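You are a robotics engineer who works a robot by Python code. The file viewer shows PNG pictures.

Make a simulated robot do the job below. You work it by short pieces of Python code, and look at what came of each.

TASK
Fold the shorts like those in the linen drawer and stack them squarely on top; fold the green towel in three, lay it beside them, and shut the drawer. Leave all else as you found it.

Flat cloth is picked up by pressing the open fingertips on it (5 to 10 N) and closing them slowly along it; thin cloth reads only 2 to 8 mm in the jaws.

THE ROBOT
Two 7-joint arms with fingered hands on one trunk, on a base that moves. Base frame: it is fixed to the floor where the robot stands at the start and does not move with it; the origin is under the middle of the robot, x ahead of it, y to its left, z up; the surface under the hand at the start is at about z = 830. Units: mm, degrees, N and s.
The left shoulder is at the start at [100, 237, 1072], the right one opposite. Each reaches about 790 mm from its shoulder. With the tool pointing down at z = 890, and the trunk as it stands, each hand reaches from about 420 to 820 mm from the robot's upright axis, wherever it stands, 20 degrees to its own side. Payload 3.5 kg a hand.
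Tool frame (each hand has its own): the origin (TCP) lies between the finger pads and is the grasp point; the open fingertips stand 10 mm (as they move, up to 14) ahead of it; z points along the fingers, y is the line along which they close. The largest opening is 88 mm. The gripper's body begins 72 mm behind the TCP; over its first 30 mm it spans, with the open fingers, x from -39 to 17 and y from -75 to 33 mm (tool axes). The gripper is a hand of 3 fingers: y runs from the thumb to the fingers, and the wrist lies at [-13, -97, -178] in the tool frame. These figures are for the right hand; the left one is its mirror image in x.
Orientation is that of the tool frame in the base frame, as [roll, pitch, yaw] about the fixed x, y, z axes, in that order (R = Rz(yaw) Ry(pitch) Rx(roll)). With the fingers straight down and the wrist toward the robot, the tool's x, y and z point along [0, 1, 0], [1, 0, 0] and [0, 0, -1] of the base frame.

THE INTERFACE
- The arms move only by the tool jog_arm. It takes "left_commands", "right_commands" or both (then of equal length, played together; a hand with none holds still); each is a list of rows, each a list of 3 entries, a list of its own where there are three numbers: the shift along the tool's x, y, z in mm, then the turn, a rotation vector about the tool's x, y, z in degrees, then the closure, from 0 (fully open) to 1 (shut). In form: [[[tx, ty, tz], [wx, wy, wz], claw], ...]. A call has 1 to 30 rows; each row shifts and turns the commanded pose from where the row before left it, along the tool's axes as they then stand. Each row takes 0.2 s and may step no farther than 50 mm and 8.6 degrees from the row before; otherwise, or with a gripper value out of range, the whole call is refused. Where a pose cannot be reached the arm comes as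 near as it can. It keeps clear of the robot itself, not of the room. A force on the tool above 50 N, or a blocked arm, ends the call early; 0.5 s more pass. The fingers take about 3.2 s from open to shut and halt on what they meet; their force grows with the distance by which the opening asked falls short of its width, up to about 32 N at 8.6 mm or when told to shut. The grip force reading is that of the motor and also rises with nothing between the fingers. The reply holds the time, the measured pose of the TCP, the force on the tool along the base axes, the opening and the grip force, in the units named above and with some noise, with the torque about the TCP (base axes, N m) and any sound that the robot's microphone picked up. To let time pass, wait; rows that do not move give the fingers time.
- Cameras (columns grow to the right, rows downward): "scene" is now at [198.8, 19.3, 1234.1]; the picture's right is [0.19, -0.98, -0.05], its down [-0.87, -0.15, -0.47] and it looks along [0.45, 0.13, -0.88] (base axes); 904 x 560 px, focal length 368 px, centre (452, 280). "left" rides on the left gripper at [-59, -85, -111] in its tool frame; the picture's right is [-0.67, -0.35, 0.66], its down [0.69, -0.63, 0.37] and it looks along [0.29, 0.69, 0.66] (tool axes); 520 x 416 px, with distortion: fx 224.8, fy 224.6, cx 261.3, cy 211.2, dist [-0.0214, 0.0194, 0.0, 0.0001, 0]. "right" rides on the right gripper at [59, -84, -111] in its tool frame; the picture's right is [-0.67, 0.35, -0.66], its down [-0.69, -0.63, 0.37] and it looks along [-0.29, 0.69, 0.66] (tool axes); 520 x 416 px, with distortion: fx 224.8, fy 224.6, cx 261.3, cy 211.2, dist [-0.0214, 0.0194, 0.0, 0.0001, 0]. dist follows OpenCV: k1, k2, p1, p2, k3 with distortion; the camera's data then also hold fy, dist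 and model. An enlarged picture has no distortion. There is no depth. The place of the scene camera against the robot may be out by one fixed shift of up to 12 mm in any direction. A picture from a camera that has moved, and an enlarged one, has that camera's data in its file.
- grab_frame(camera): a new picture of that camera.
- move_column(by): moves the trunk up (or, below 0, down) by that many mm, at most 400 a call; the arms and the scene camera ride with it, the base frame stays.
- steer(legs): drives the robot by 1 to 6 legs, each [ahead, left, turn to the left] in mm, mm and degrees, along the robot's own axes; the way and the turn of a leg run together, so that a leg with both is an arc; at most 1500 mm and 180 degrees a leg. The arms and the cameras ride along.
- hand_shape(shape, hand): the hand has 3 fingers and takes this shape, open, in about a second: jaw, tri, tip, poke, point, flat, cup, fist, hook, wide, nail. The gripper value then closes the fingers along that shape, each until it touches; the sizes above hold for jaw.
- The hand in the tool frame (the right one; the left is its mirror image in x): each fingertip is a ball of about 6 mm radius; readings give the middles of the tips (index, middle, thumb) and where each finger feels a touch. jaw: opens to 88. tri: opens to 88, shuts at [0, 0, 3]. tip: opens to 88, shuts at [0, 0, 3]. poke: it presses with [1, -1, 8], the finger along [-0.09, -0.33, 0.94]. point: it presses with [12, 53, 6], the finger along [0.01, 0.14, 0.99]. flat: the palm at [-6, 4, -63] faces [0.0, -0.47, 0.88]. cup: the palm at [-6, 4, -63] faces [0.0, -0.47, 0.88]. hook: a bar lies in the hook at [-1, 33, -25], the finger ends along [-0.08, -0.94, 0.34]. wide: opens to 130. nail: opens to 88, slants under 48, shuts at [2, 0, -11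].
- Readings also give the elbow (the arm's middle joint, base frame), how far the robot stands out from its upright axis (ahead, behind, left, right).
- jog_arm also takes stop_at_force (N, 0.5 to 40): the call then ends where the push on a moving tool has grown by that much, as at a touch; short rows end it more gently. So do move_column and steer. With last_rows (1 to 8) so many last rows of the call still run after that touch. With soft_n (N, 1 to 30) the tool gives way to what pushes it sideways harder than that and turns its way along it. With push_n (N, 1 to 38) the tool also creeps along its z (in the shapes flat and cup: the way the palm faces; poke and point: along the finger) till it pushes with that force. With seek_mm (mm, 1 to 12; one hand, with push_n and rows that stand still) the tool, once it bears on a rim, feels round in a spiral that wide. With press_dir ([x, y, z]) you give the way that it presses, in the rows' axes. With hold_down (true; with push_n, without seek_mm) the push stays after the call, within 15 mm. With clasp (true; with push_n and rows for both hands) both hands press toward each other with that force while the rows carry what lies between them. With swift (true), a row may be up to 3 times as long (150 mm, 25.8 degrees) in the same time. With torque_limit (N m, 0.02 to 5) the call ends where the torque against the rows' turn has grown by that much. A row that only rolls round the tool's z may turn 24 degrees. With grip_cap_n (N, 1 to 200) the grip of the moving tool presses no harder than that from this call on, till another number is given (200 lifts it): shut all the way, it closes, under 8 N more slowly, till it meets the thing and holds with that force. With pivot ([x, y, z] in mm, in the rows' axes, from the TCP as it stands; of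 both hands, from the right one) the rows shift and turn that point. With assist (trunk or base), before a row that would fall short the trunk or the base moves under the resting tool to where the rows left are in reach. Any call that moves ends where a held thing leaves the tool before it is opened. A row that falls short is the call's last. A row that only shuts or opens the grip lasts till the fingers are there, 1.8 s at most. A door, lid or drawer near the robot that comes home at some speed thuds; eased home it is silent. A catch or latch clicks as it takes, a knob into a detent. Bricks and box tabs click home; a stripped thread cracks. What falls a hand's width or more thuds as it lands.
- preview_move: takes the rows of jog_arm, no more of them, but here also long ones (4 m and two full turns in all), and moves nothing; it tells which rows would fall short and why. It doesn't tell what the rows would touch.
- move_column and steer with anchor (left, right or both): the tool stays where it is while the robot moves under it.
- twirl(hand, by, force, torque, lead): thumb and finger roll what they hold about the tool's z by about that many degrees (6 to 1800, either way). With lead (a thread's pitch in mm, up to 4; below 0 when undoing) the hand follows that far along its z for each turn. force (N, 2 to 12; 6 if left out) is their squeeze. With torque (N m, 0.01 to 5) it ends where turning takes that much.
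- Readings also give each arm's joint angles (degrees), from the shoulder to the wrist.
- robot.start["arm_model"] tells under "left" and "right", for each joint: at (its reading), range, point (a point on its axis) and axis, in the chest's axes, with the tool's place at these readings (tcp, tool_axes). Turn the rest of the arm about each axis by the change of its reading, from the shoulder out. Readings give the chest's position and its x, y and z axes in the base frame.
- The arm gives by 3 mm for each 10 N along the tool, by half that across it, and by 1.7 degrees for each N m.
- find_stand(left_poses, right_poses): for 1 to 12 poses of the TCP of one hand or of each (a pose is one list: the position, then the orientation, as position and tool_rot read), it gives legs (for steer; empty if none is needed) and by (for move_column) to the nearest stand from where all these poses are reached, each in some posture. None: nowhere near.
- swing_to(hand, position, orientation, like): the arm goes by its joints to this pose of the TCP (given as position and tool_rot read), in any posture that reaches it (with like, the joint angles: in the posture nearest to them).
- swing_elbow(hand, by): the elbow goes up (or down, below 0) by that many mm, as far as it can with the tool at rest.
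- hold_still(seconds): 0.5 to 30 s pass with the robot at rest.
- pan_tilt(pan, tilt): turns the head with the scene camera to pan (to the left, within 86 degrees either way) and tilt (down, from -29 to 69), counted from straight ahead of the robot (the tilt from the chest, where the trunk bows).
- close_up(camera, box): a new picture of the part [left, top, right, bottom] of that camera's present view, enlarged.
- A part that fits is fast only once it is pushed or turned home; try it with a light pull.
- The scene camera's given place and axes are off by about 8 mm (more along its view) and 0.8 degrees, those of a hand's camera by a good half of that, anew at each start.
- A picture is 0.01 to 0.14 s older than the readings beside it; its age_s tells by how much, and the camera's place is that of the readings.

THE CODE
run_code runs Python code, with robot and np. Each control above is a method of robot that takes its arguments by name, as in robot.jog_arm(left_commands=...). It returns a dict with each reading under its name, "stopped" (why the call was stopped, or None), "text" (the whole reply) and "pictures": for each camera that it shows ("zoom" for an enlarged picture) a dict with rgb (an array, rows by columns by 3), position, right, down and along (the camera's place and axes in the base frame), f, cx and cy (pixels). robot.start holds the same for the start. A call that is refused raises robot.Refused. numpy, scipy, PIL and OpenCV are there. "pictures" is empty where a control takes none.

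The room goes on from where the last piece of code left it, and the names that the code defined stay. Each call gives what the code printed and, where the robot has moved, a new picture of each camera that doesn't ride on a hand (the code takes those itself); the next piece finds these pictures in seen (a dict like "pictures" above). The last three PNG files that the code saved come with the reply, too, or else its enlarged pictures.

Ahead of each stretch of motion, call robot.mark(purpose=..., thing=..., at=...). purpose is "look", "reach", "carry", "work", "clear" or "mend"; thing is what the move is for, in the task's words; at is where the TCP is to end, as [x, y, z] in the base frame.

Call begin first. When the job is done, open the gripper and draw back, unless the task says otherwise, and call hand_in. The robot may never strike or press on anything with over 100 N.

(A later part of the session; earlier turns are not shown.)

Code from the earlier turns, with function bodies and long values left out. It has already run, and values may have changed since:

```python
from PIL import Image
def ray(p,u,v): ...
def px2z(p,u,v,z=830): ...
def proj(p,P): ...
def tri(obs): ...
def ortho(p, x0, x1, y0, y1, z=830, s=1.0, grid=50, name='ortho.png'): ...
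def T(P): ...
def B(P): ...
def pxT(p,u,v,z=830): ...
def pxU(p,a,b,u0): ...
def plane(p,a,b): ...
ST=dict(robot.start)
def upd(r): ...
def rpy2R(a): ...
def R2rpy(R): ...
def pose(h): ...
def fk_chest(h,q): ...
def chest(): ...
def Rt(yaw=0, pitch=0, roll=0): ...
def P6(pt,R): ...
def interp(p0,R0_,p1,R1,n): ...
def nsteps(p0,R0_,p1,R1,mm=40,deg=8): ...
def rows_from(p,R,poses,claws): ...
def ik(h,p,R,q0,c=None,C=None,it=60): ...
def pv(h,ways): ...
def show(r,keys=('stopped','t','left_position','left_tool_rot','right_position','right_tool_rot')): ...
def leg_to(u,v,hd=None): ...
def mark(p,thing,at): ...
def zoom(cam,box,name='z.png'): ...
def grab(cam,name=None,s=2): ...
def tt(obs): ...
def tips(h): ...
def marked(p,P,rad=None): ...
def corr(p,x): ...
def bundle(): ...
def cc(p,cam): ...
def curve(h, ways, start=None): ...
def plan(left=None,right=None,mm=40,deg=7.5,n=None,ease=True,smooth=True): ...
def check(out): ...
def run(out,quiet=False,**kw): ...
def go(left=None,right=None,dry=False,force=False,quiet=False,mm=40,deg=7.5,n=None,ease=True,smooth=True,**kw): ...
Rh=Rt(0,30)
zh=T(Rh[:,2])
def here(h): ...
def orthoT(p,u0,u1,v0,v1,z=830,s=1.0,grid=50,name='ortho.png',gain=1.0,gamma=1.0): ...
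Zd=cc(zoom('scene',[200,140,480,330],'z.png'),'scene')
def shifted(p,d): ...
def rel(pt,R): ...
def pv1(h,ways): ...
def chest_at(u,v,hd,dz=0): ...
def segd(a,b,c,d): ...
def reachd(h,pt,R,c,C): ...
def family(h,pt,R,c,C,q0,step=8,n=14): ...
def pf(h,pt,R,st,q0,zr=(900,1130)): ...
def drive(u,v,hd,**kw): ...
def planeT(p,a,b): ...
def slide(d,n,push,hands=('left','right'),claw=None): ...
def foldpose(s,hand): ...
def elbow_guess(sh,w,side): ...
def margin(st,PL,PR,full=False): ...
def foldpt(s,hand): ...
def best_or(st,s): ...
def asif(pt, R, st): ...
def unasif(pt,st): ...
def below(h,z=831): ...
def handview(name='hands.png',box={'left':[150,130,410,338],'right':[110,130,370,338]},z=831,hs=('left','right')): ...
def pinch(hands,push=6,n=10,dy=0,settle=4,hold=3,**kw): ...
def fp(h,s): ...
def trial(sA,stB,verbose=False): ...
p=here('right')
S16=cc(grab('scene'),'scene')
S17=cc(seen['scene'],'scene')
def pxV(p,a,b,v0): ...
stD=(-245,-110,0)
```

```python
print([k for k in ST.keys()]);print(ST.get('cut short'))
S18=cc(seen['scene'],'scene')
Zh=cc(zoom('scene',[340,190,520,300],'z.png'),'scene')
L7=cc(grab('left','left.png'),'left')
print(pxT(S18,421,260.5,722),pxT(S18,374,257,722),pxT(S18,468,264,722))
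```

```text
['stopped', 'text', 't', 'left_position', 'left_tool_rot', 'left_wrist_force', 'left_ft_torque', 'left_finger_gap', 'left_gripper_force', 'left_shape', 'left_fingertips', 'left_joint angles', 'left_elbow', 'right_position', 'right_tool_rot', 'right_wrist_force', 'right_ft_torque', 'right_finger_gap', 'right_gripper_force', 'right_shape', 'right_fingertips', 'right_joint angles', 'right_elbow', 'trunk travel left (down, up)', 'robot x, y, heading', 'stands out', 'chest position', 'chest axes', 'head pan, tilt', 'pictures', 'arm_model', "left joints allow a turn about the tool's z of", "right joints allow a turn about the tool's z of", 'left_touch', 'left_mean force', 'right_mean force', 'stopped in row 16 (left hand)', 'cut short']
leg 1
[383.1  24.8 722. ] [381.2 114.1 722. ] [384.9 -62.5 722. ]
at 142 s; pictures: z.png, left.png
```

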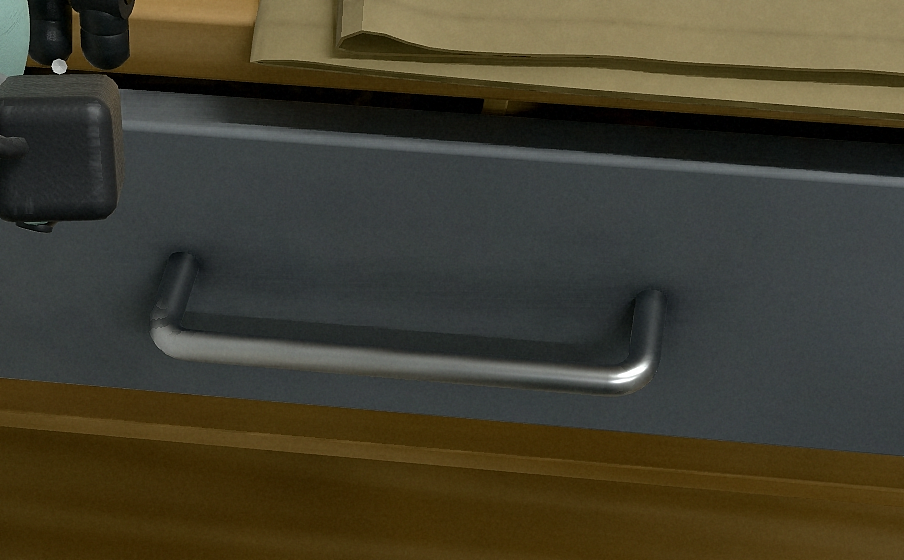

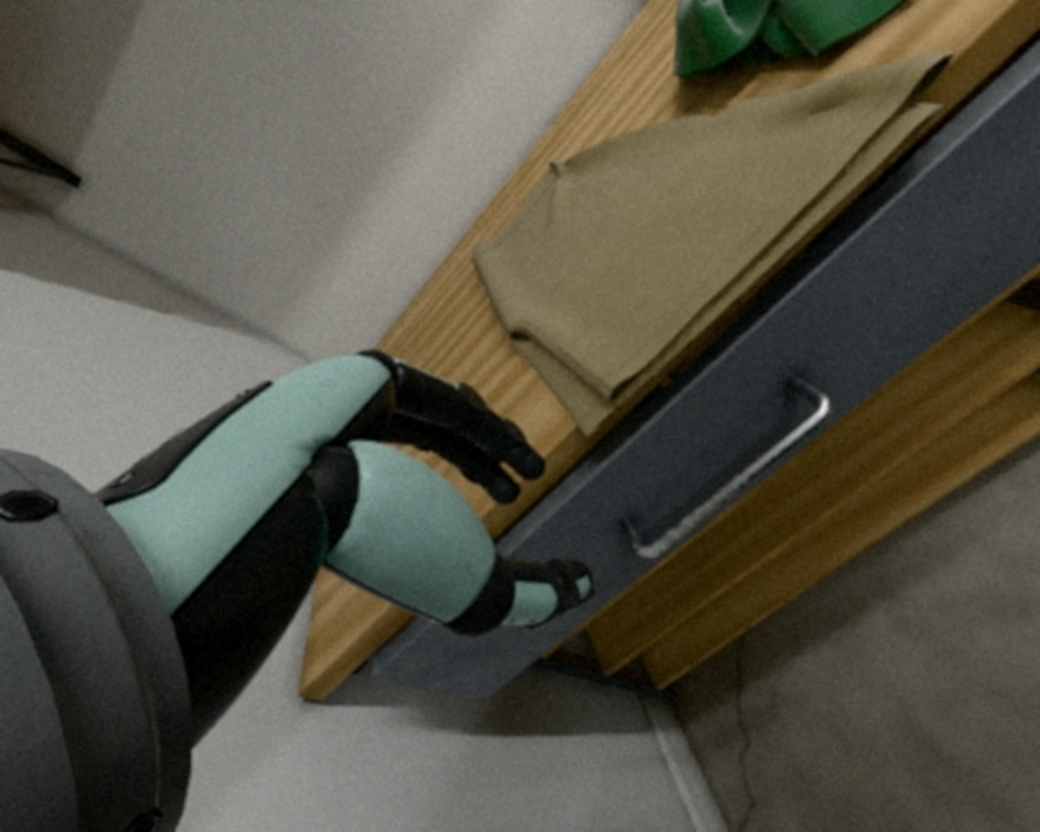

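```python
def take_handle(ub,vb=50):
    bar=np.array([ub,vb,722.])
    mark('reach','linen drawer handle',bar+7*zh)
    go(left=[(bar-95*zh,Rh,0.62),(bar-40*zh,Rh,0.62)],mm=28,quiet=True)
    r=go(left=[(bar+7*zh,Rh,0.62)],mm=15,stop_at_force=12,quiet=True)
    assert not r['stopped']
    r=run({'left_commands':[[[0,0,0],[0,0,0],1.0]]});print(ST['left_fingertips'])
take_handle(381)
p=here('left')
mark('work','linen drawer',[60,p[1],p[2]])
r=go(left=[([60,p[1],p[2]],None,1.0)],mm=18)
```

```text
stopped: None t 148.2
  left T [384.2  49.4 714.3] rot [150.    0.4  99.8] F [-2.6  0.8 -0.1] gap 0.0 gf 32.2 q [ 72.1  50.2 -92.   97.3   8.6 -72.9 134.3] elb [101.6 281.6 978. ]
  right T [ 245.2 -365.   977.7] rot [175.    0.   93.4] F [0.  1.2 0.5] gap 78.8 gf 0.0 q [  70.9   85.9  -38.1  135.3   96.  -103.7  106.4] elb [  -1.6 -617.2 1105. ]
  robot [-238.1 -112.7] 10.0 chest [-193.9 -113.  1073.5] 13.7 [-156.0, 299.0] [640.0, 250.0, 470.0, 570.0]
  >> left_mean force: [-1.07, 0.48, -0.02]
  >> left_touch: [[-6.1, 5.7, -9.5], -, [0.3, -4.4, -6.3]]
  >> right_mean force: [-0.22, 1.2, 0.45]
[[-5.0, 1.1, 2.0], [8.2, 0.1, -0.3], [-0.5, -5.7, 2.7]]
stopped: None t 153.0
  left T [ 68.3  48.  712.4] rot [150.1   0.4 100.2] F [23.  -4.2 -5. ] gap 0.0 gf 32.5 q [  34.6   52.8  -98.9  139.6   -8.5 -126.5  145.8] elb [-44.1 335.8 874. ]
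  right T [ 246.6 -365.5  976.9] rot [175.1   0.   93.4] F [ 0.9  0.5 -0.3] gap 78.8 gf 0.2 q [  70.9   86.1  -38.   135.5   96.1 -103.7  106.6] elb [  -2.6 -617.  1105. ]
  robot [-238.1 -112.7] 10.0 chest [-191.4 -113.5 1073.3] 13.9 [-156.0, 299.0] [540.0, 250.0, 520.0, 570.0]
  >> left_touch: [[-6.8, 10.3, -10.1], [8.5, 6.5, -5.0], [-0.5, 0.2, -6.6]]
at 153 s; pictures: scene
```

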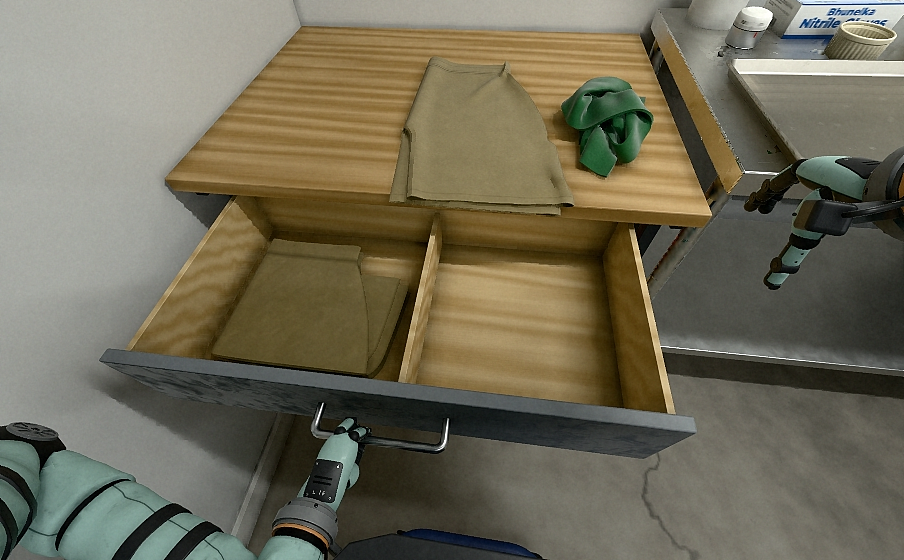

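```python
p=here('left')
mark('work','linen drawer',p-[36,0,0])
r=go(left=[(p-[36,0,0],None,1.0)],mm=4,stop_at_force=9)
```

```text
stopped: stopped in row 12 (left hand): the force on the tool changed by as much as was asked; the commanded pose now lies on the row's line, as far along as the tool got t 156.1
  left T [ 38.1  48.  711. ] rot [150.    0.4 100.2] F [10.4 -3.1 -1.8] gap 0.0 gf 32.2 q [  30.5   51.5 -101.6  139.8  -12.3 -129.9  146.7] elb [-64.5 335.4 863. ]
  right T [ 245.7 -364.9  977.2] rot [175.    0.   93.4] F [ 0.3  1.  -0.4] gap 78.8 gf 0.0 q [  70.9   85.9  -38.1  135.2   96.  -103.7  106.4] elb [  -1.6 -617.2 1104. ]
  robot [-238.4 -112.6] 10.0 chest [-193.6 -113.1 1073.3] 13.8 [-156.0, 299.0] [540.0, 250.0, 520.0, 570.0]
  >> left_touch: [[-7.0, 9.8, -12.0], [7.6, 4.0, -4.7], [-1.8, 0.1, -8.8]]
at 156 s; pictures: scene
```

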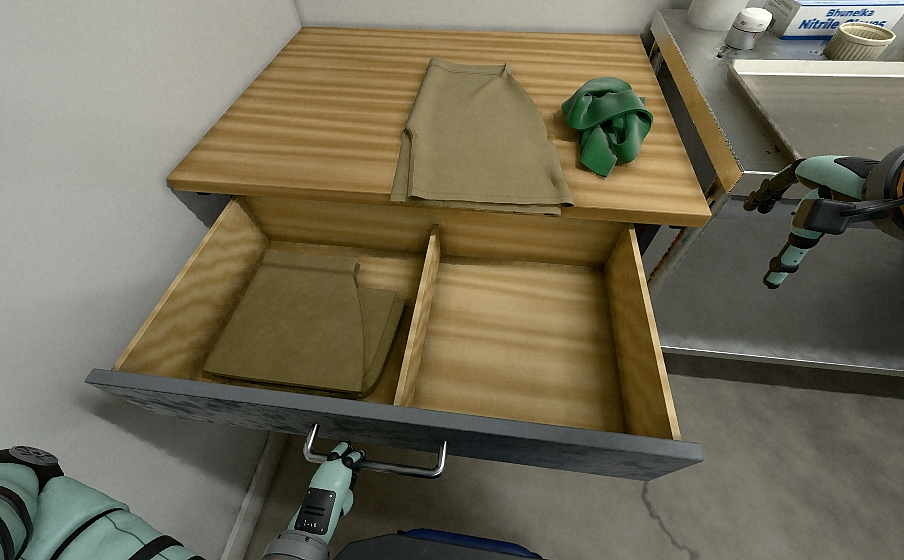

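```python
p,R=pose('left');p=T(p);z_=T(R[:,2])
ways=[(p-30*z_+[6,0,0],R,0.62),([40,70,790],Rt(0,15),0.62),([130,110,870],Rt(0,5),0.3),([280,120,910],Rt(-5,0),0.08)]
waysR=[(here('right'),None,0.08),(here('right'),None,0.08),([280,-300,960],Rt(0,3),0.08),([360,-200,930],Rt(0,0),0.08)]
go(left=ways,right=waysR,dry=True)
```

```text
13 rows: left hand would fall short: row 2, 3, 4, 5, 6, 7, 8, 9, 10, 11, 12, 13 (row 2: joint 4 at its end (1 is at the shoulder); short by 17.0 mm and 2.0 degrees; another posture of the arm reaches the last pose; with assist the robot looks for a place from which the rows are in reach)
at 156 s; pictures: scene
```

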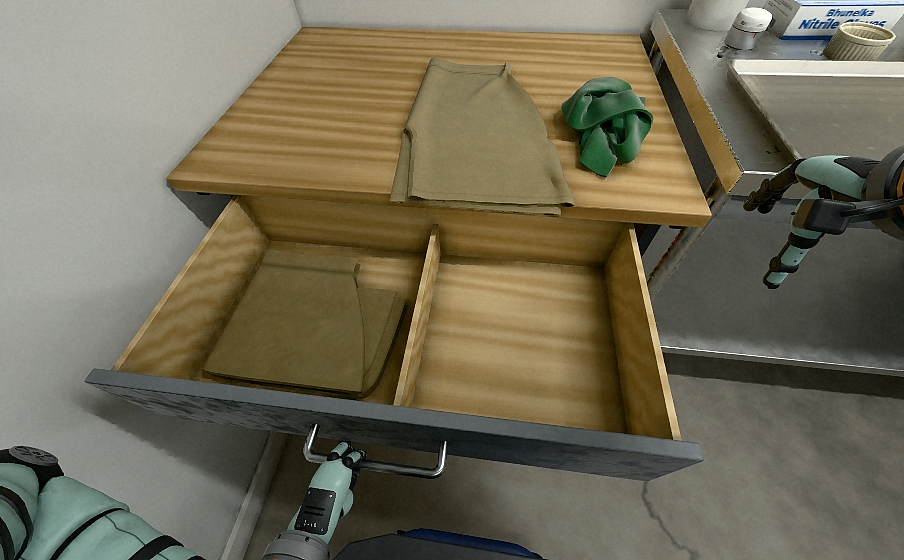

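```python
mark('clear','linen drawer handle',[200,110,880])
r=run({'left_commands':[[[0,0,0],[0,0,0],0.62]]},quiet=True);print(ST['left_finger_gap'],ST['left_wrist_force'])
r=drive(-360,-105,0,anchor='left');print(r['text'][-300:])
p,R=pose('left');p=T(p);z_=T(R[:,2])
ways=[(p-35*z_+[4,0,0],R,0.62),([36,60,800],Rt(0,20),0.62),([100,80,860],Rt(0,10),0.3),([230,70,900],Rt(0,0),0.08)]
waysR=[([130,-350,977],None,0.08),([150,-320,970],None,0.08),([180,-270,950],Rt(0,3),0.08),([240,-210,930],Rt(0,0),0.08)]
go(left=ways,right=waysR,dry=True)
```

```text
34.6 [1.2, -1.0, -1.3]
stopped: None t 162.0
  left T [ 35.3  48.3 710.1] rot [149.9   0.3 100.2] F [1.3 0.2 0.1] gap 34.6 gf 0.2 q [  46.5   53.5  -91.1  132.1    1.7 -113.1  141.8] elb [-116.5  334.4  902. ]
  right T [ 119.5 -356.4  977.7] rot [175.    0.   93.5] F [ 0.9  1.  -0.6] gap 78.8 gf 0.1 q [  70.9   85.8  -38.2  135.1   95.9 -103.7  106.3] elb [-126.  -608.4 1104. ]
  robot [-367.8 -105.1] 9.8 chest [-320.9 -105.1 1073.3] 13.7 [-156.0, 299.0] [540.0, 260.0, 510.0, 570.0]
0, 1104.0]
trunk travel left (down, up): [-156.0, 299.0]
robot x, y, heading: [-343.8, -167.6, 9.8]
stands out: [540.0, 260.0, 510.0, 570.0]
chest position: [-297.7, -159.4, 1073.3]
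chest axes: [[0.9567, 0.1695, -0.2366], [-0.1744, 0.9847, 0.0003], [0.233, 0.041, 0.9716]]
head pan, tilt: [8.0, 40.0]
11 rows: left hand would fall short: row 3, 4, 5 (row 3: joint 4 at its end (1 is at the shoulder); short by 18.0 mm and 3.0 degrees; another posture of the arm reaches the last pose; with assist the robot looks for a place from which the rows are in reach)
at 162 s; pictures: scene
```

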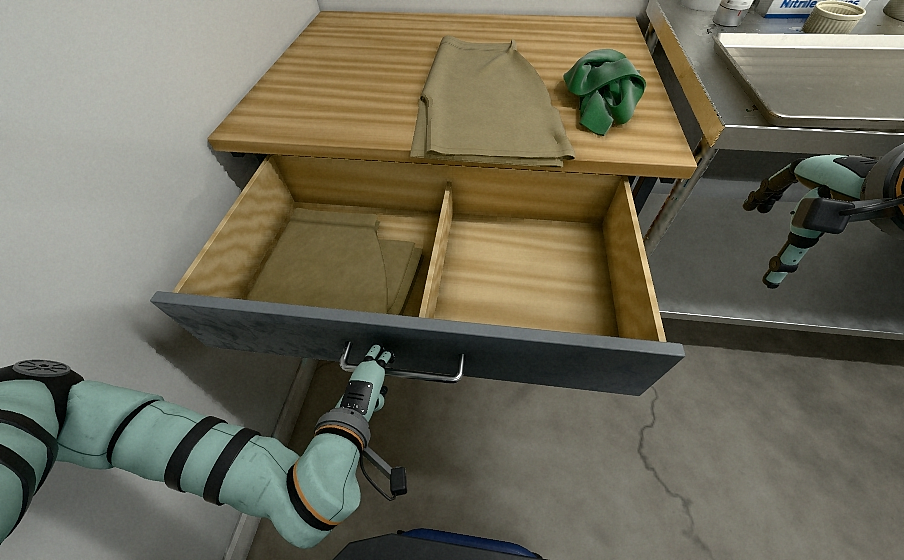

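```python
S19=cc(seen['scene'],'scene')
for w in ([(p-28*z_+[8,0,0],R,0.62),([42,35,785],Rt(0,12),0.62),([55,25,822],Rt(0,0),0.62),([130,50,870],Rt(0,0),0.3),([230,70,900],Rt(0,0),0.08)],
          [(p-28*z_+[8,0,0],R,0.62),([42,20,785],Rt(-15,10),0.62),([58,0,822],Rt(-25,0),0.62),([130,40,870],Rt(-10,0),0.3),([230,70,900],Rt(0,0),0.08)]):
    go(left=w,dry=True,mm=25)
```

```text
16 rows: every row is in reach
18 rows: every row is in reach
at 162 s; pictures: scene
```

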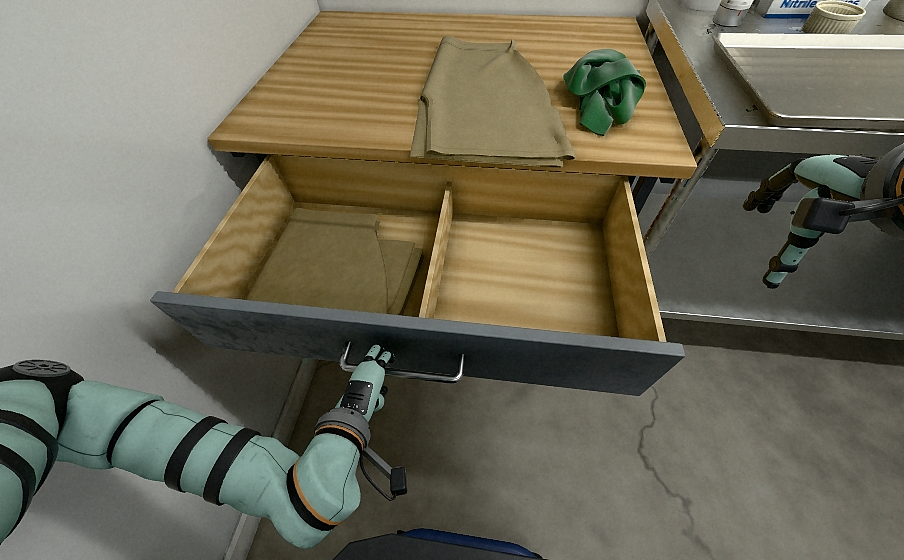

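```python
Zp1=cc(zoom('scene',[230,190,450,326],None),'scene')
w=[(p-28*z_+[6,0,0],R,0.62),([38,35,785],Rt(0,12),0.62),([52,25,824],Rt(0,0),0.62),([130,20,875],Rt(0,0),0.3),([280,-3,900],Rt(0,0),0.08)]
wr=[([125,-355,977],None,0.08),([135,-350,975],None,0.08),([150,-335,970],None,0.08),([190,-280,945],Rt(0,2),0.08),([280,-208,900],Rt(0,0),0.08)]
mark('reach','shorts',[624,58,860])
go(left=w,right=wr,mm=28)
r=drive(-130,-42,0);print([l for l in r['text'].split('\n') if 'cut' in l])
S20=cc(grab('scene'),'scene')
```

```text
stopped: None t 166.0
  left T [280.7  -3.  900.7] rot [179.9   0.1  99.9] F [ 0.8 -0.  -2.4] gap 81.1 gf 0.1 q [  66.6   17.4  -15.6   88.8   57.8 -123.5   74.4] elb [ -7.3 153.7 916. ]
  right T [ 279.8 -207.6  900.5] rot [180.   -0.2 100.2] F [-0.5 -0.1 -0.7] gap 80.4 gf 0.1 q [  82.1   42.4  -51.5   90.    77.2 -100.5   89.2] elb [  13.9 -449.3 1022. ]
  robot [-367.7 -105.1] 9.8 chest [-319.2 -105.1 1073.1] 13.8 [-156.0, 299.0] [710.0, 260.0, 320.0, 420.0]
stopped: None t 168.3
  left T [517.6  63.6 899.4] rot [179.9   0.1 100.2] F [0.8 0.3 1.6] gap 81.1 gf 0.0 q [  66.6   17.5  -15.6   88.8   57.7 -123.4   74.3] elb [227.6 218.7 915. ]
  right T [ 518.  -141.1  898.9] rot [-179.9   -0.2  100.5] F [-1.5  0.1 -0.4] gap 80.4 gf 0.0 q [  82.    42.4  -51.5   90.    77.1 -100.4   89.1] elb [ 252.8 -385.  1022. ]
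  robot [-129.5  -41.3] 10.2 chest [ -81.5  -41.7 1073. ] 13.8 [-155.0, 299.0] [710.0, 250.0, 330.0, 420.0]
[]
at 168 s; pictures: scene, 525_zoom.png
```

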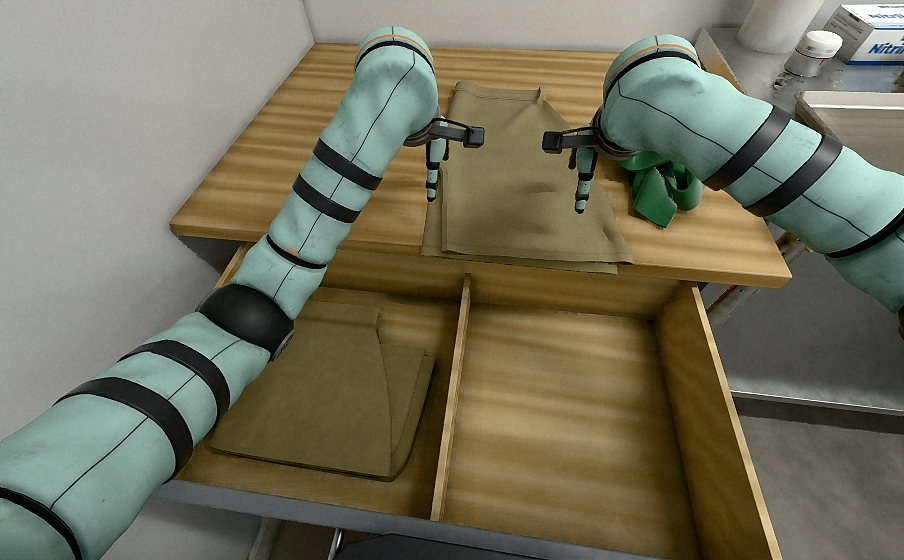

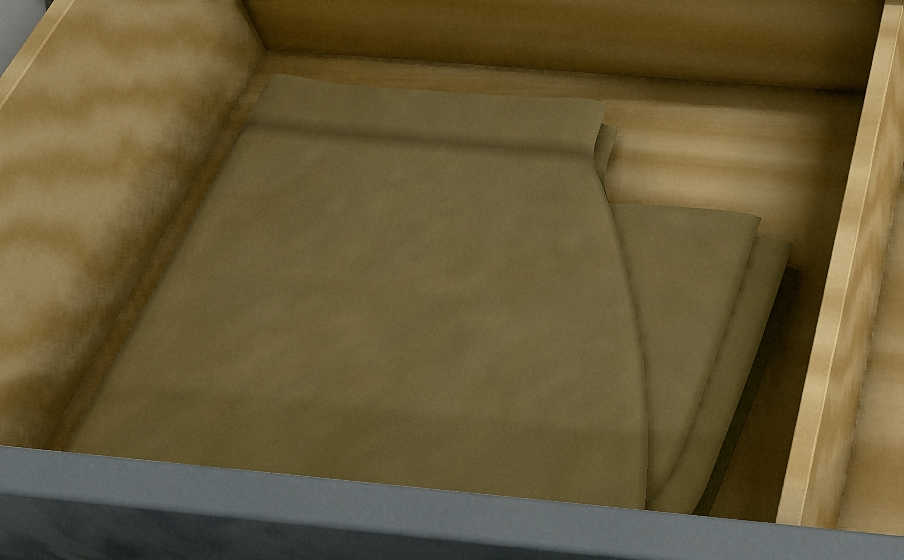

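```python
Zp2=cc(zoom('scene',[190,285,450,495],None),'scene')
Image.fromarray(np.clip(255*(Zp2['rgb']/255*1.5)**0.8,0,255).astype(np.uint8)).save('z.png')
Zp3=cc(zoom('scene',[340,400,440,495],None),'scene')
Image.fromarray(np.clip(255*(Zp3['rgb']/255*1.7)**0.7,0,255).astype(np.uint8)).save('z2.png')
a=orthoT(S20,380,980,-300,300,z=835,s=1.3,name=None);b=orthoT(S19,380,980,-300,300,z=835,s=1.3,name=None)
Image.fromarray(np.hstack([a,b])).save('ortho.png')
```

```text
at 168 s; pictures: z.png, z2.png, ortho.png
```

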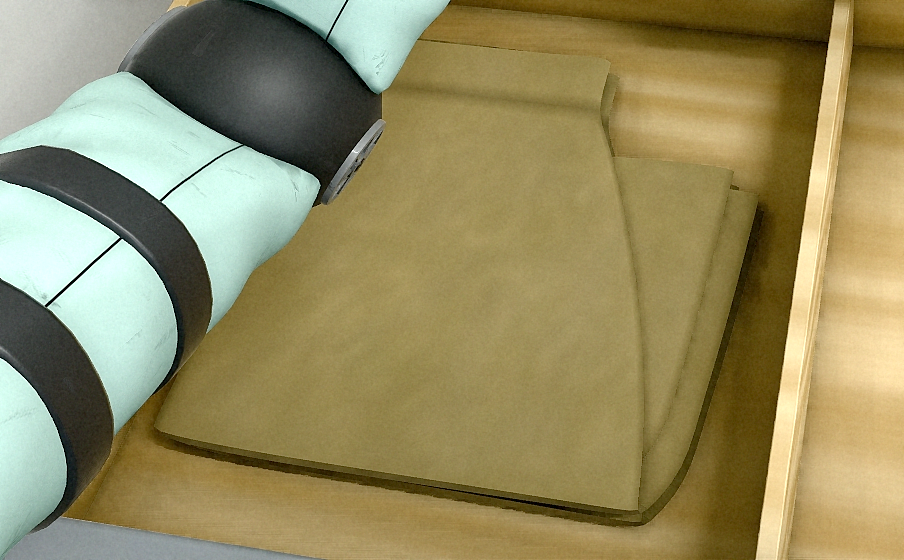

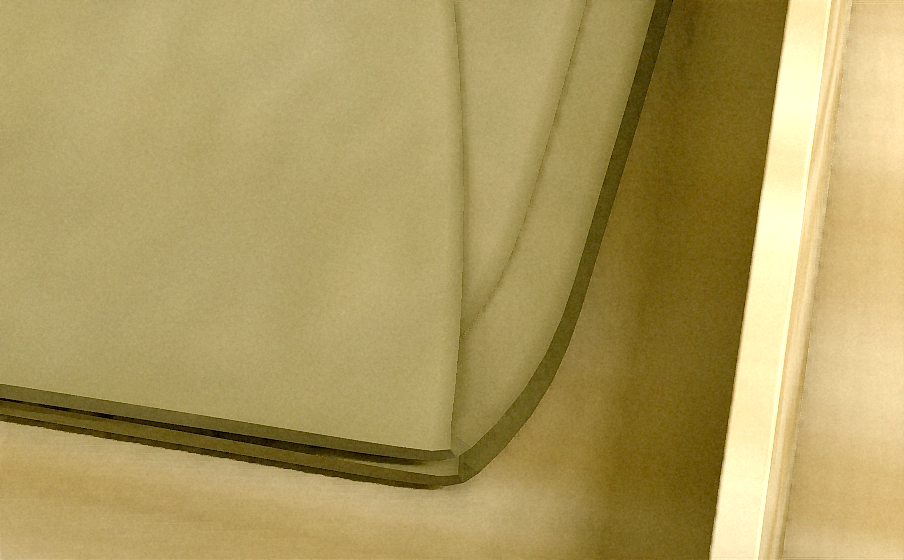

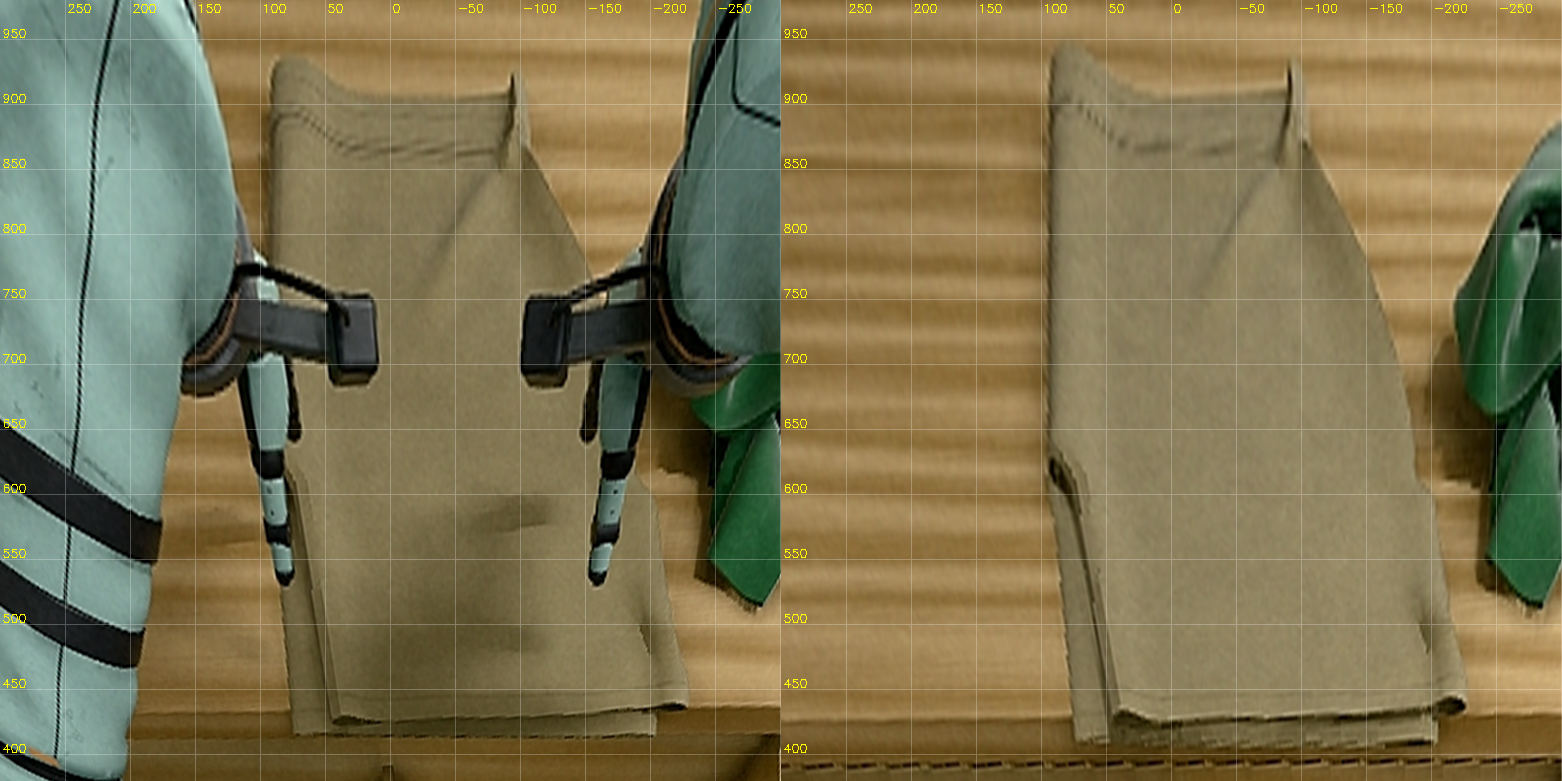

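```python
for n,a,b in(('waistR',(605,101),(611,60)),('waist2',(617,128),(618,77)),('hem1',(761,218),(733,170)),('hem2',(790,243),(758,193)),('floor',(864,93),(828,42))):
    print(n,end=' ');tt([(Zp1,*a),(Zp2,*b)])
Zds=shifted(Zd,[-22.5,0,0])
print('frontR');tt([(Zds,585,536),(Zp2,639,503)])
print('frontL');tt([(Zds,136,461),(Zp2,155,427)])
print('waistL');tt([(Zds,304,122),(Zp1,274,75)])
for z in(675,685): print(z,pxT(Zp2,639,503,z),pxT(Zp2,155,427,z),pxT(Zp2,611,60,z),pxT(Zp1,274,75,z))
print('drawer front inner top',pxT(Zp2,60,518,797),pxT(S20,600,530,797),'divider',pxT(S20,437,520,775),'table edge',pxT(S20,700,268),pxT(S20,200,226))
```

```text
waistR [408.9 165.2 678.8] [0.6 0.6]
waist2 [405.8 161.7 661.8] [0.2 0.2]
hem1 [343.5  67.7 669.5] [0.1 0.1]
hem2 [331.   49.9 666.7] [0.4 0.4]
floor [452.   25.9 660.1] [5.7 5.7]
frontR
[146.8  80.9 676.1] [0.3 0.3]
frontL
[145.7 353.5 680.4] [0. 0.]
waistL
[406.2 353.4 681.3] [0.7 0.7]
675 [147.1  80.8 675. ] [146.3 357.1 675. ] [411.1 165.9 675. ] [412.  357.5 675. ]
685 [145.9  78.9 685. ] [145.1 350.4 685. ] [405.4 162.4 685. ] [402.1 349.6 685. ]
drawer front inner top [ 93.8 295.8 797. ] [ 113.  -166.3  797. ] divider [ 98.8  -0.1 775. ] table edge [ 443.7 -321.9  830. ] [435.1 441.9 830. ]
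at 168 s; pictures: none, as the robot has not moved
```

```python
mark('reach','shorts',[633,52,845])
WL=[([600,55,885],Rt(0,0),0.08),([633,52,851],Rt(0,0),0.08)];WR=[([600,-139,885],Rt(0,0),0.08),([633,-138,851],Rt(0,0),0.08)]
go(left=WL+[([633,52,840],Rt(0),0.08)],right=WR+[([633,-138,840],Rt(0),0.08)],dry=True)
go(left=WL,right=WR,mm=18)
HV=handview(z=837)
```

```text
6 rows: every row is in reach
stopped: None t 171.5
  left T [631.5  52.3 851.9] rot [179.8   0.  100.1] F [ 0.7 -0.5  1.2] gap 81.1 gf 0.0 q [ 84.6  14.4 -23.1  39.6  44.6 -80.4  50. ] elb [263.8 170.6 998. ]
  right T [ 632.5 -138.5  851.9] rot [179.8   0.2 100. ] F [-0.4  0.3 -0.1] gap 80.4 gf 0.1 q [ 89.5  24.  -51.8  41.8  66.3 -73.8  57.9] elb [ 274.  -282.1 1026. ]
  robot [-129.5  -41.4] 10.2 chest [ -82.1  -41.8 1073.1] 13.8 [-155.0, 299.0] [820.0, 250.0, 300.0, 320.0]
at 171 s; pictures: scene, hands.png
```

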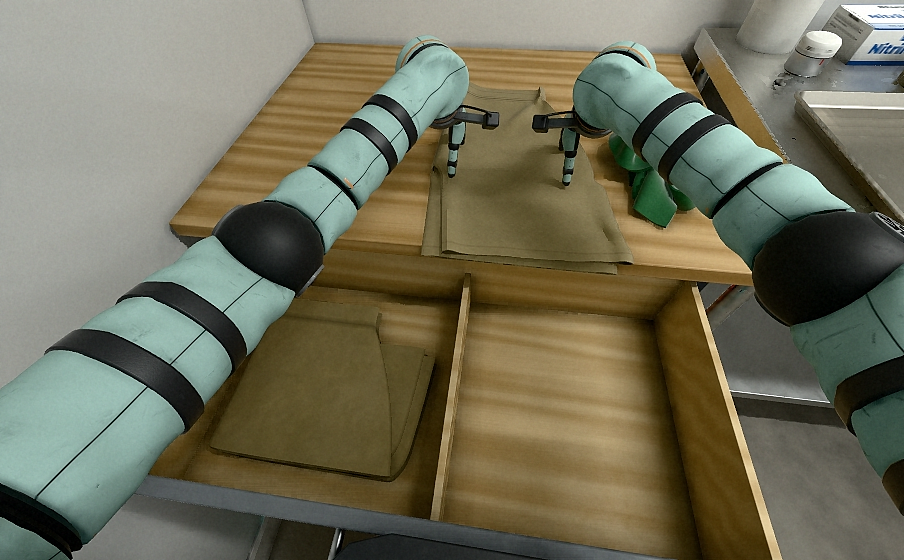

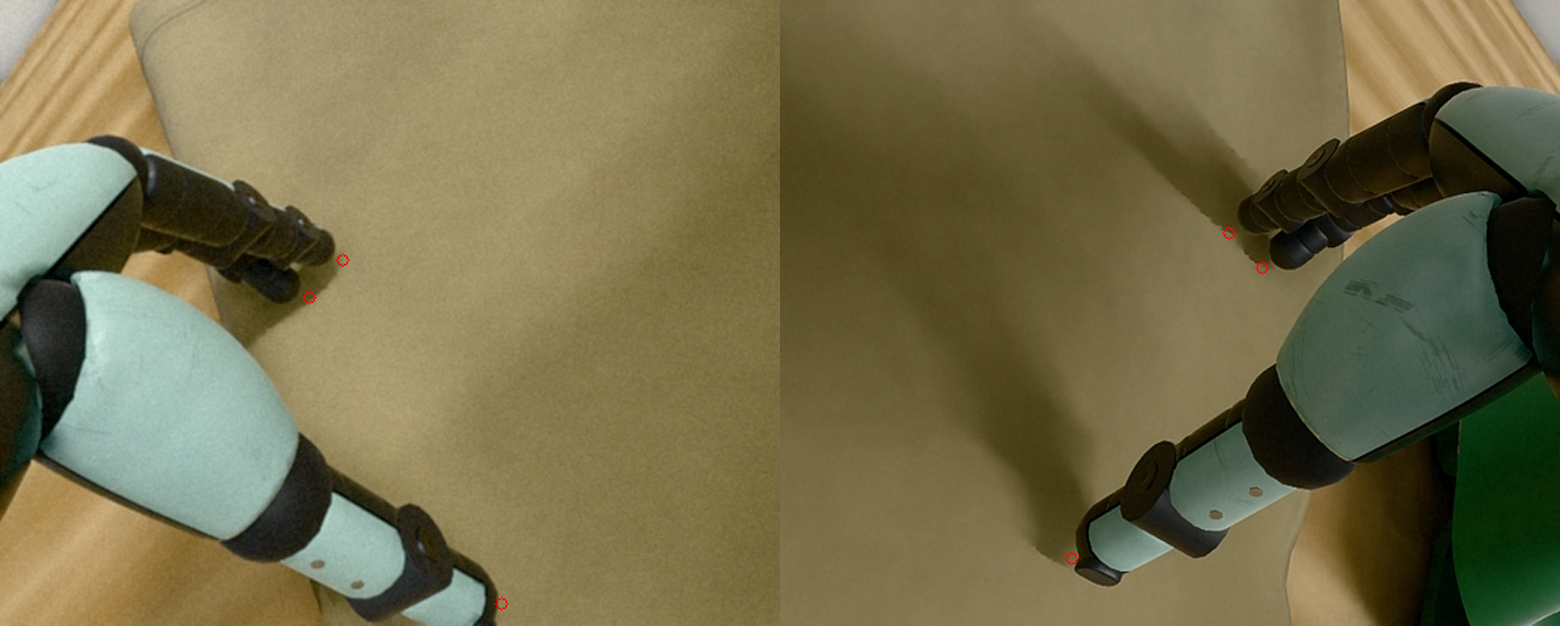

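```python
mark('work','shorts',[632,52,842])
r=run({'left_commands':[[[0,0,3],[0,0,0],0.08]]*2,'right_commands':[[[0,0,3],[0,0,0],0.08]]*2},quiet=True)
r=pinch(('left','right'),9,17,0,settle=7,hold=3)
HV=handview(z=None)
Zg=cc(zoom('scene',[380,70,660,280],'z.png'),'scene')
```

```text
stopped: None t 185.3
  left T [631.   50.6 841.5] rot [179.4   0.2 100. ] F [ 2.8 -2.1  9.6] gap 8.6 gf 31.5 q [ 84.3  13.7 -23.5  37.4  43.4 -77.1  48.8] elb [263.2 167.7 995. ]
  right T [ 631.8 -138.3  841.6] rot [179.3   0.1 100. ] F [ 0.6 -1.1  9.8] gap 8.2 gf 31.9 q [ 88.8  22.8 -51.8  39.9  64.8 -71.4  56.7] elb [ 272.7 -277.8 1021. ]
  robot [-129.5  -41.4] 10.2 chest [ -85.5  -42.2 1073.4] 13.6 [-155.0, 299.0] [800.0, 250.0, 300.0, 310.0]
  >> left_mean force: [1.21, -0.13, 8.37]
  >> right_mean force: [0.37, 0.86, 8.49]
left [[-5.8, 9.5, 2.0], [11.6, 10.3, 2.0], [0.6, -5.4, 0.2]]
right [[5.9, 9.1, 1.7], [-7.7, 10.2, 1.7], [0.9, -5.2, 0.5]]
at 185 s; pictures: scene, hands.png, z.png
```

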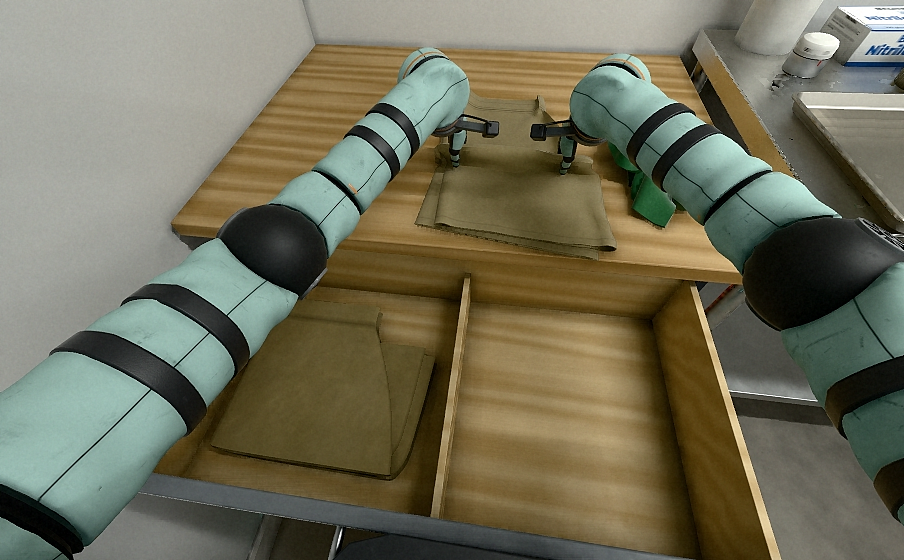

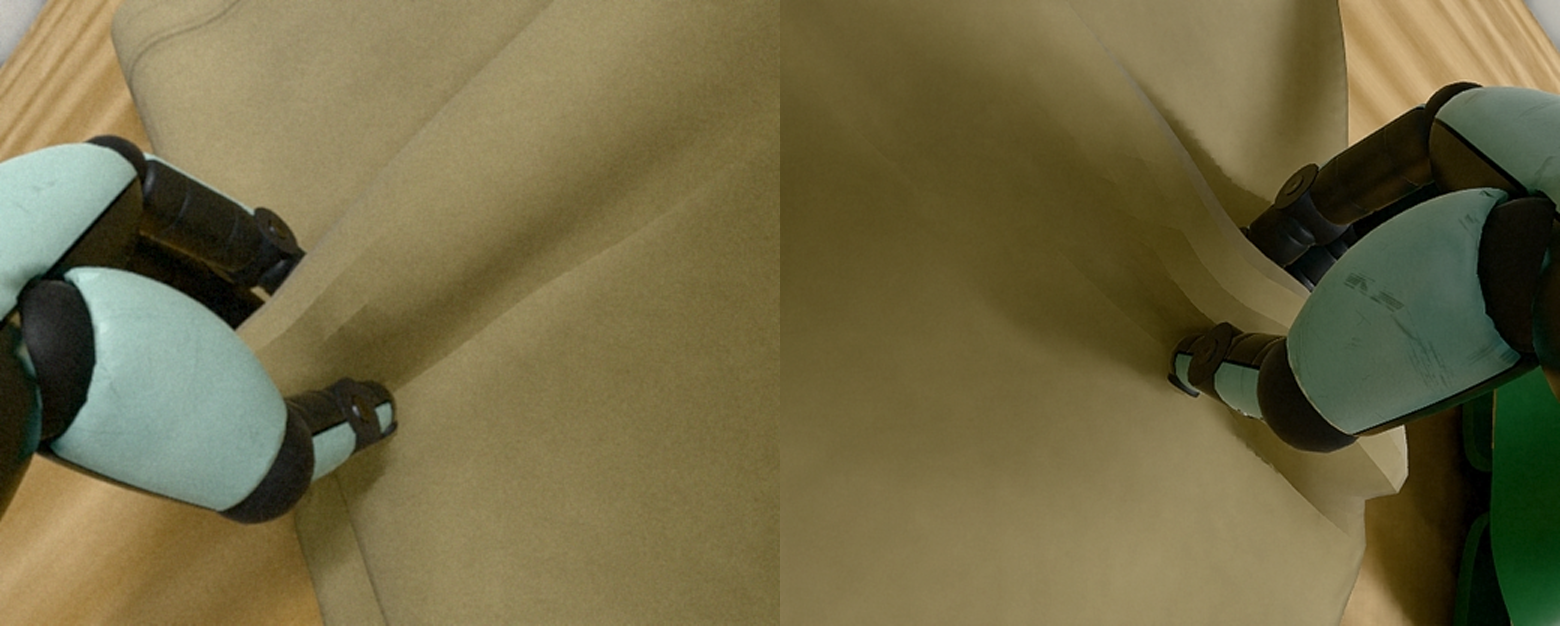

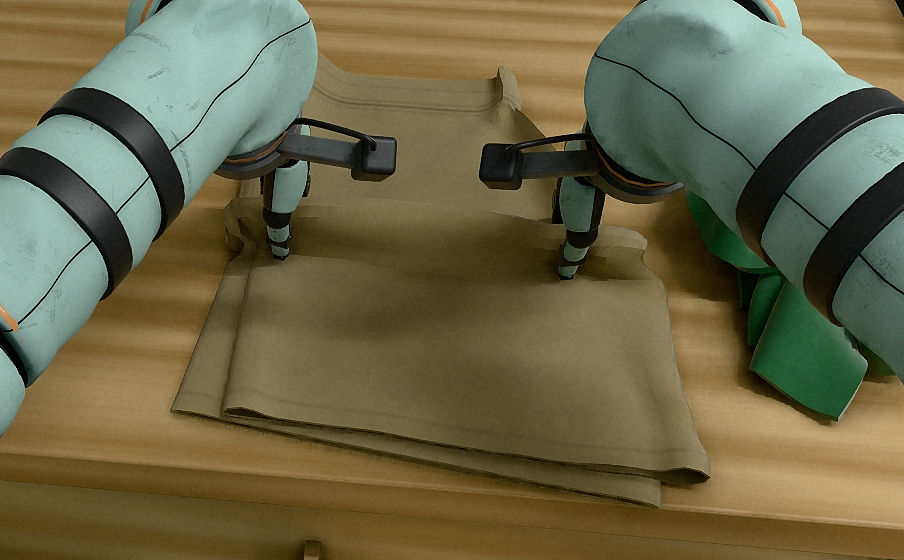

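```python
S21=cc(seen['scene'],'scene')
mark('carry','shorts',[560,52,1110])
WL=[([628,52,900],Rt(0,3),1),([605,53,1010],Rt(0,8),1),([570,54,1105],Rt(0,10),1)]
WR=[([629,-138,900],Rt(0,3),1),([606,-138,1010],Rt(0,8),1),([571,-138,1105],Rt(0,10),1)]
go(left=WL,right=WR,mm=18)
HV=handview(z=None,box={'left':[0,0,520,416],'right':[0,0,520,416]})
```

```text
stopped: None t 189.6
  left T [ 572.8   54.3 1100.1] rot [170.8   0.  100.1] F [ 1.5 -2.1 -1.9] gap 5.9 gf 32.3 q [  94.5   18.4   -9.5   68.3   58.2 -123.9   68. ] elb [ 275.7  180.7 1059. ]
  right T [ 573.2 -138.2 1100.2] rot [170.5  -0.2  99.9] F [ 1.1  2.8 -3.5] gap 5.7 gf 31.9 q [ 102.7   38.2  -43.2   70.2   81.9 -107.3   78.3] elb [ 271.  -333.4 1122. ]
  robot [-129.5  -41.4] 10.2 chest [ -81.8  -42.  1072.9] 13.8 [-155.0, 299.0] [740.0, 250.0, 300.0, 370.0]
at 191 s; pictures: scene, hands.png
```

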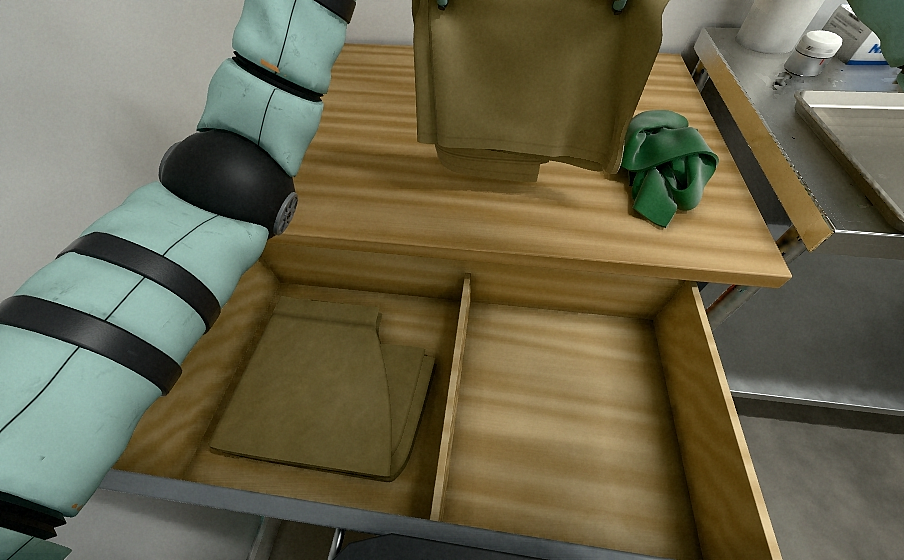

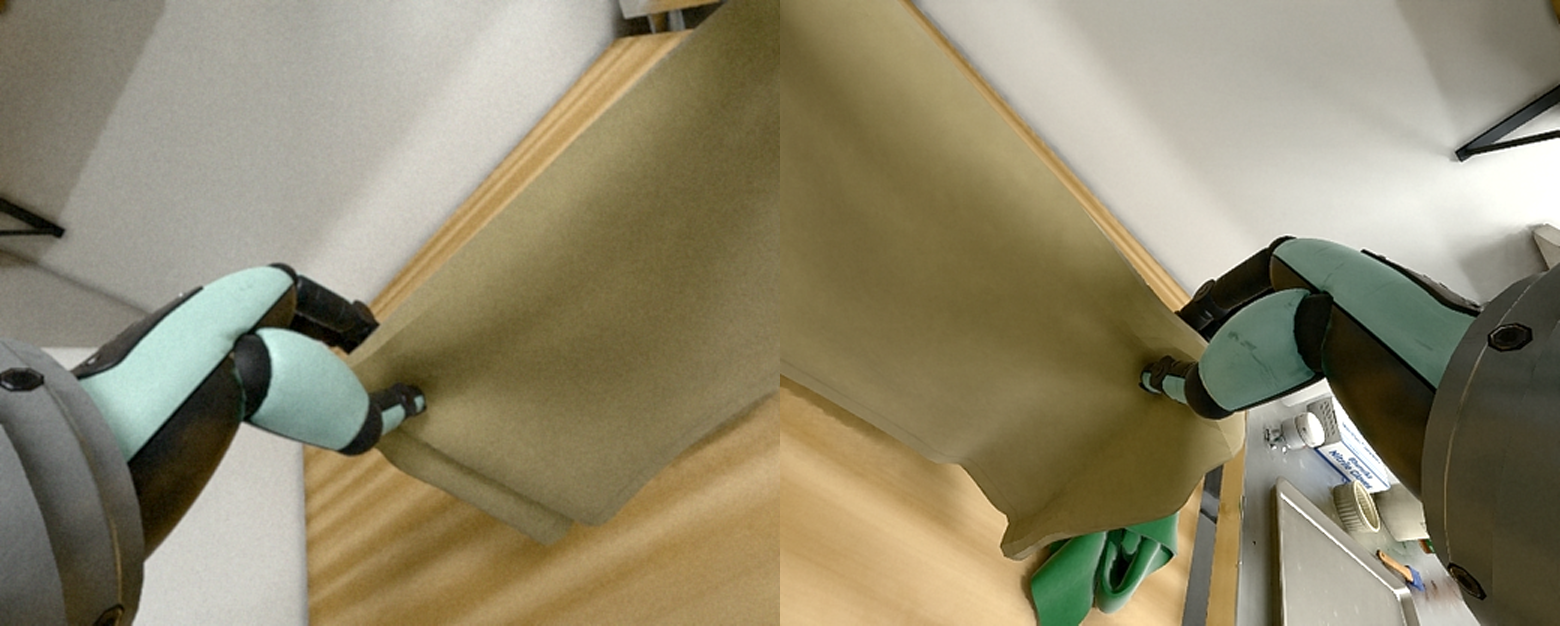

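```python
Zh=cc(zoom('scene',[380,0,700,200],'z.png'),'scene')
def predict(h,ways,st=None,q=None):
    q=np.array(ST[h+'_joint angles']) if q is None else q
    c,C=chest() if st is None else chest_at(*st)
    x,R,_,_=fk_chest(h,q);p0=C@x+c;R0_=C@R
    for w in ways:
        n=nsteps(p0,R0_,B(w[0]),w[1],25,6)
        for pp,RR in interp(p0,R0_,B(w[0]),w[1],n): q,e,pts=ik(h,pp,RR,q,c,C)
        p0,R0_=B(w[0]),w[1]
        print('  ',h,np.array(w[0]).round(),q.round(),round(e,1),'elb',T(pts[3]).round(),'wr',T(pts[5]).round())
    return q
stP=(-255,-30,20)
PL=[([400,314,1080],Rt(0,10)),([410,314,925],Rt(0,8)),([300,314,815],Rt(0,5)),([195,314,712],Rt(0,3))]
PR=[([400,122,1080],Rt(0,10)),([410,122,925],Rt(0,8)),([300,122,815],Rt(0,5)),([195,122,712],Rt(0,3))]
predict('left',PL,stP);predict('right',PR,stP)
go(left=[asif(*w,stP)+(1,) for w in PL],right=[asif(*w,stP)+(1,) for w in PR],dry=True)
print(unasif(here('left'),stP),unasif(here('right'),stP),asif(*PL[0],stP)[0],asif(*PR[0],stP)[0])
```

```text
left [ 400  314 1080] [  94.   22.   -8.   58.   64. -103.   37.] 0.0 elb [  46.  336. 1063.] wr [ 274.  327. 1238.]
   left [410 314 925] [ 78.  20. -13.  61.  55. -87.  31.] 0.0 elb [ 25. 339. 975.] wr [ 289.  327. 1088.]
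   left [300 314 815] [ 51.  23. -14.  92.  55. -94.  39.] 0.0 elb [-70. 366. 863.] wr [188. 327. 984.]
   left [195 314 712] [ 29.  26. -16. 107.  48. -85.  36.] 0.0 elb [-184.  368.  807.] wr [ 89. 327. 885.]
   right [ 400  122 1080] [ 104.   35.  -51.   76.   87. -127.  114.] 0.0 elb [ 218. -148. 1123.] wr [ 274.  109. 1238.]
   right [410 122 925] [  89.   33.  -57.   80.   71. -112.  113.] 0.0 elb [ 221. -165. 1039.] wr [ 289.  109. 1088.]
   right [300 122 815] [  78.   31.  -64.   98.   71. -123.  137.] 0.0 elb [ 206. -177.  972.] wr [188. 109. 984.]
   right [195 122 712] [  67.   23.  -75.  103.   64. -129.  153.] 0.0 elb [ 169. -166.  904.] wr [ 89. 109. 884.]
18 rows: every row is in reach
[ 373.2  298.3 1100.1] [ 438.8  117.3 1100.2] [ 603.4   59.9 1080. ] [ 538.2 -120.7 1080. ]
at 191 s; pictures: scene, z.png
```

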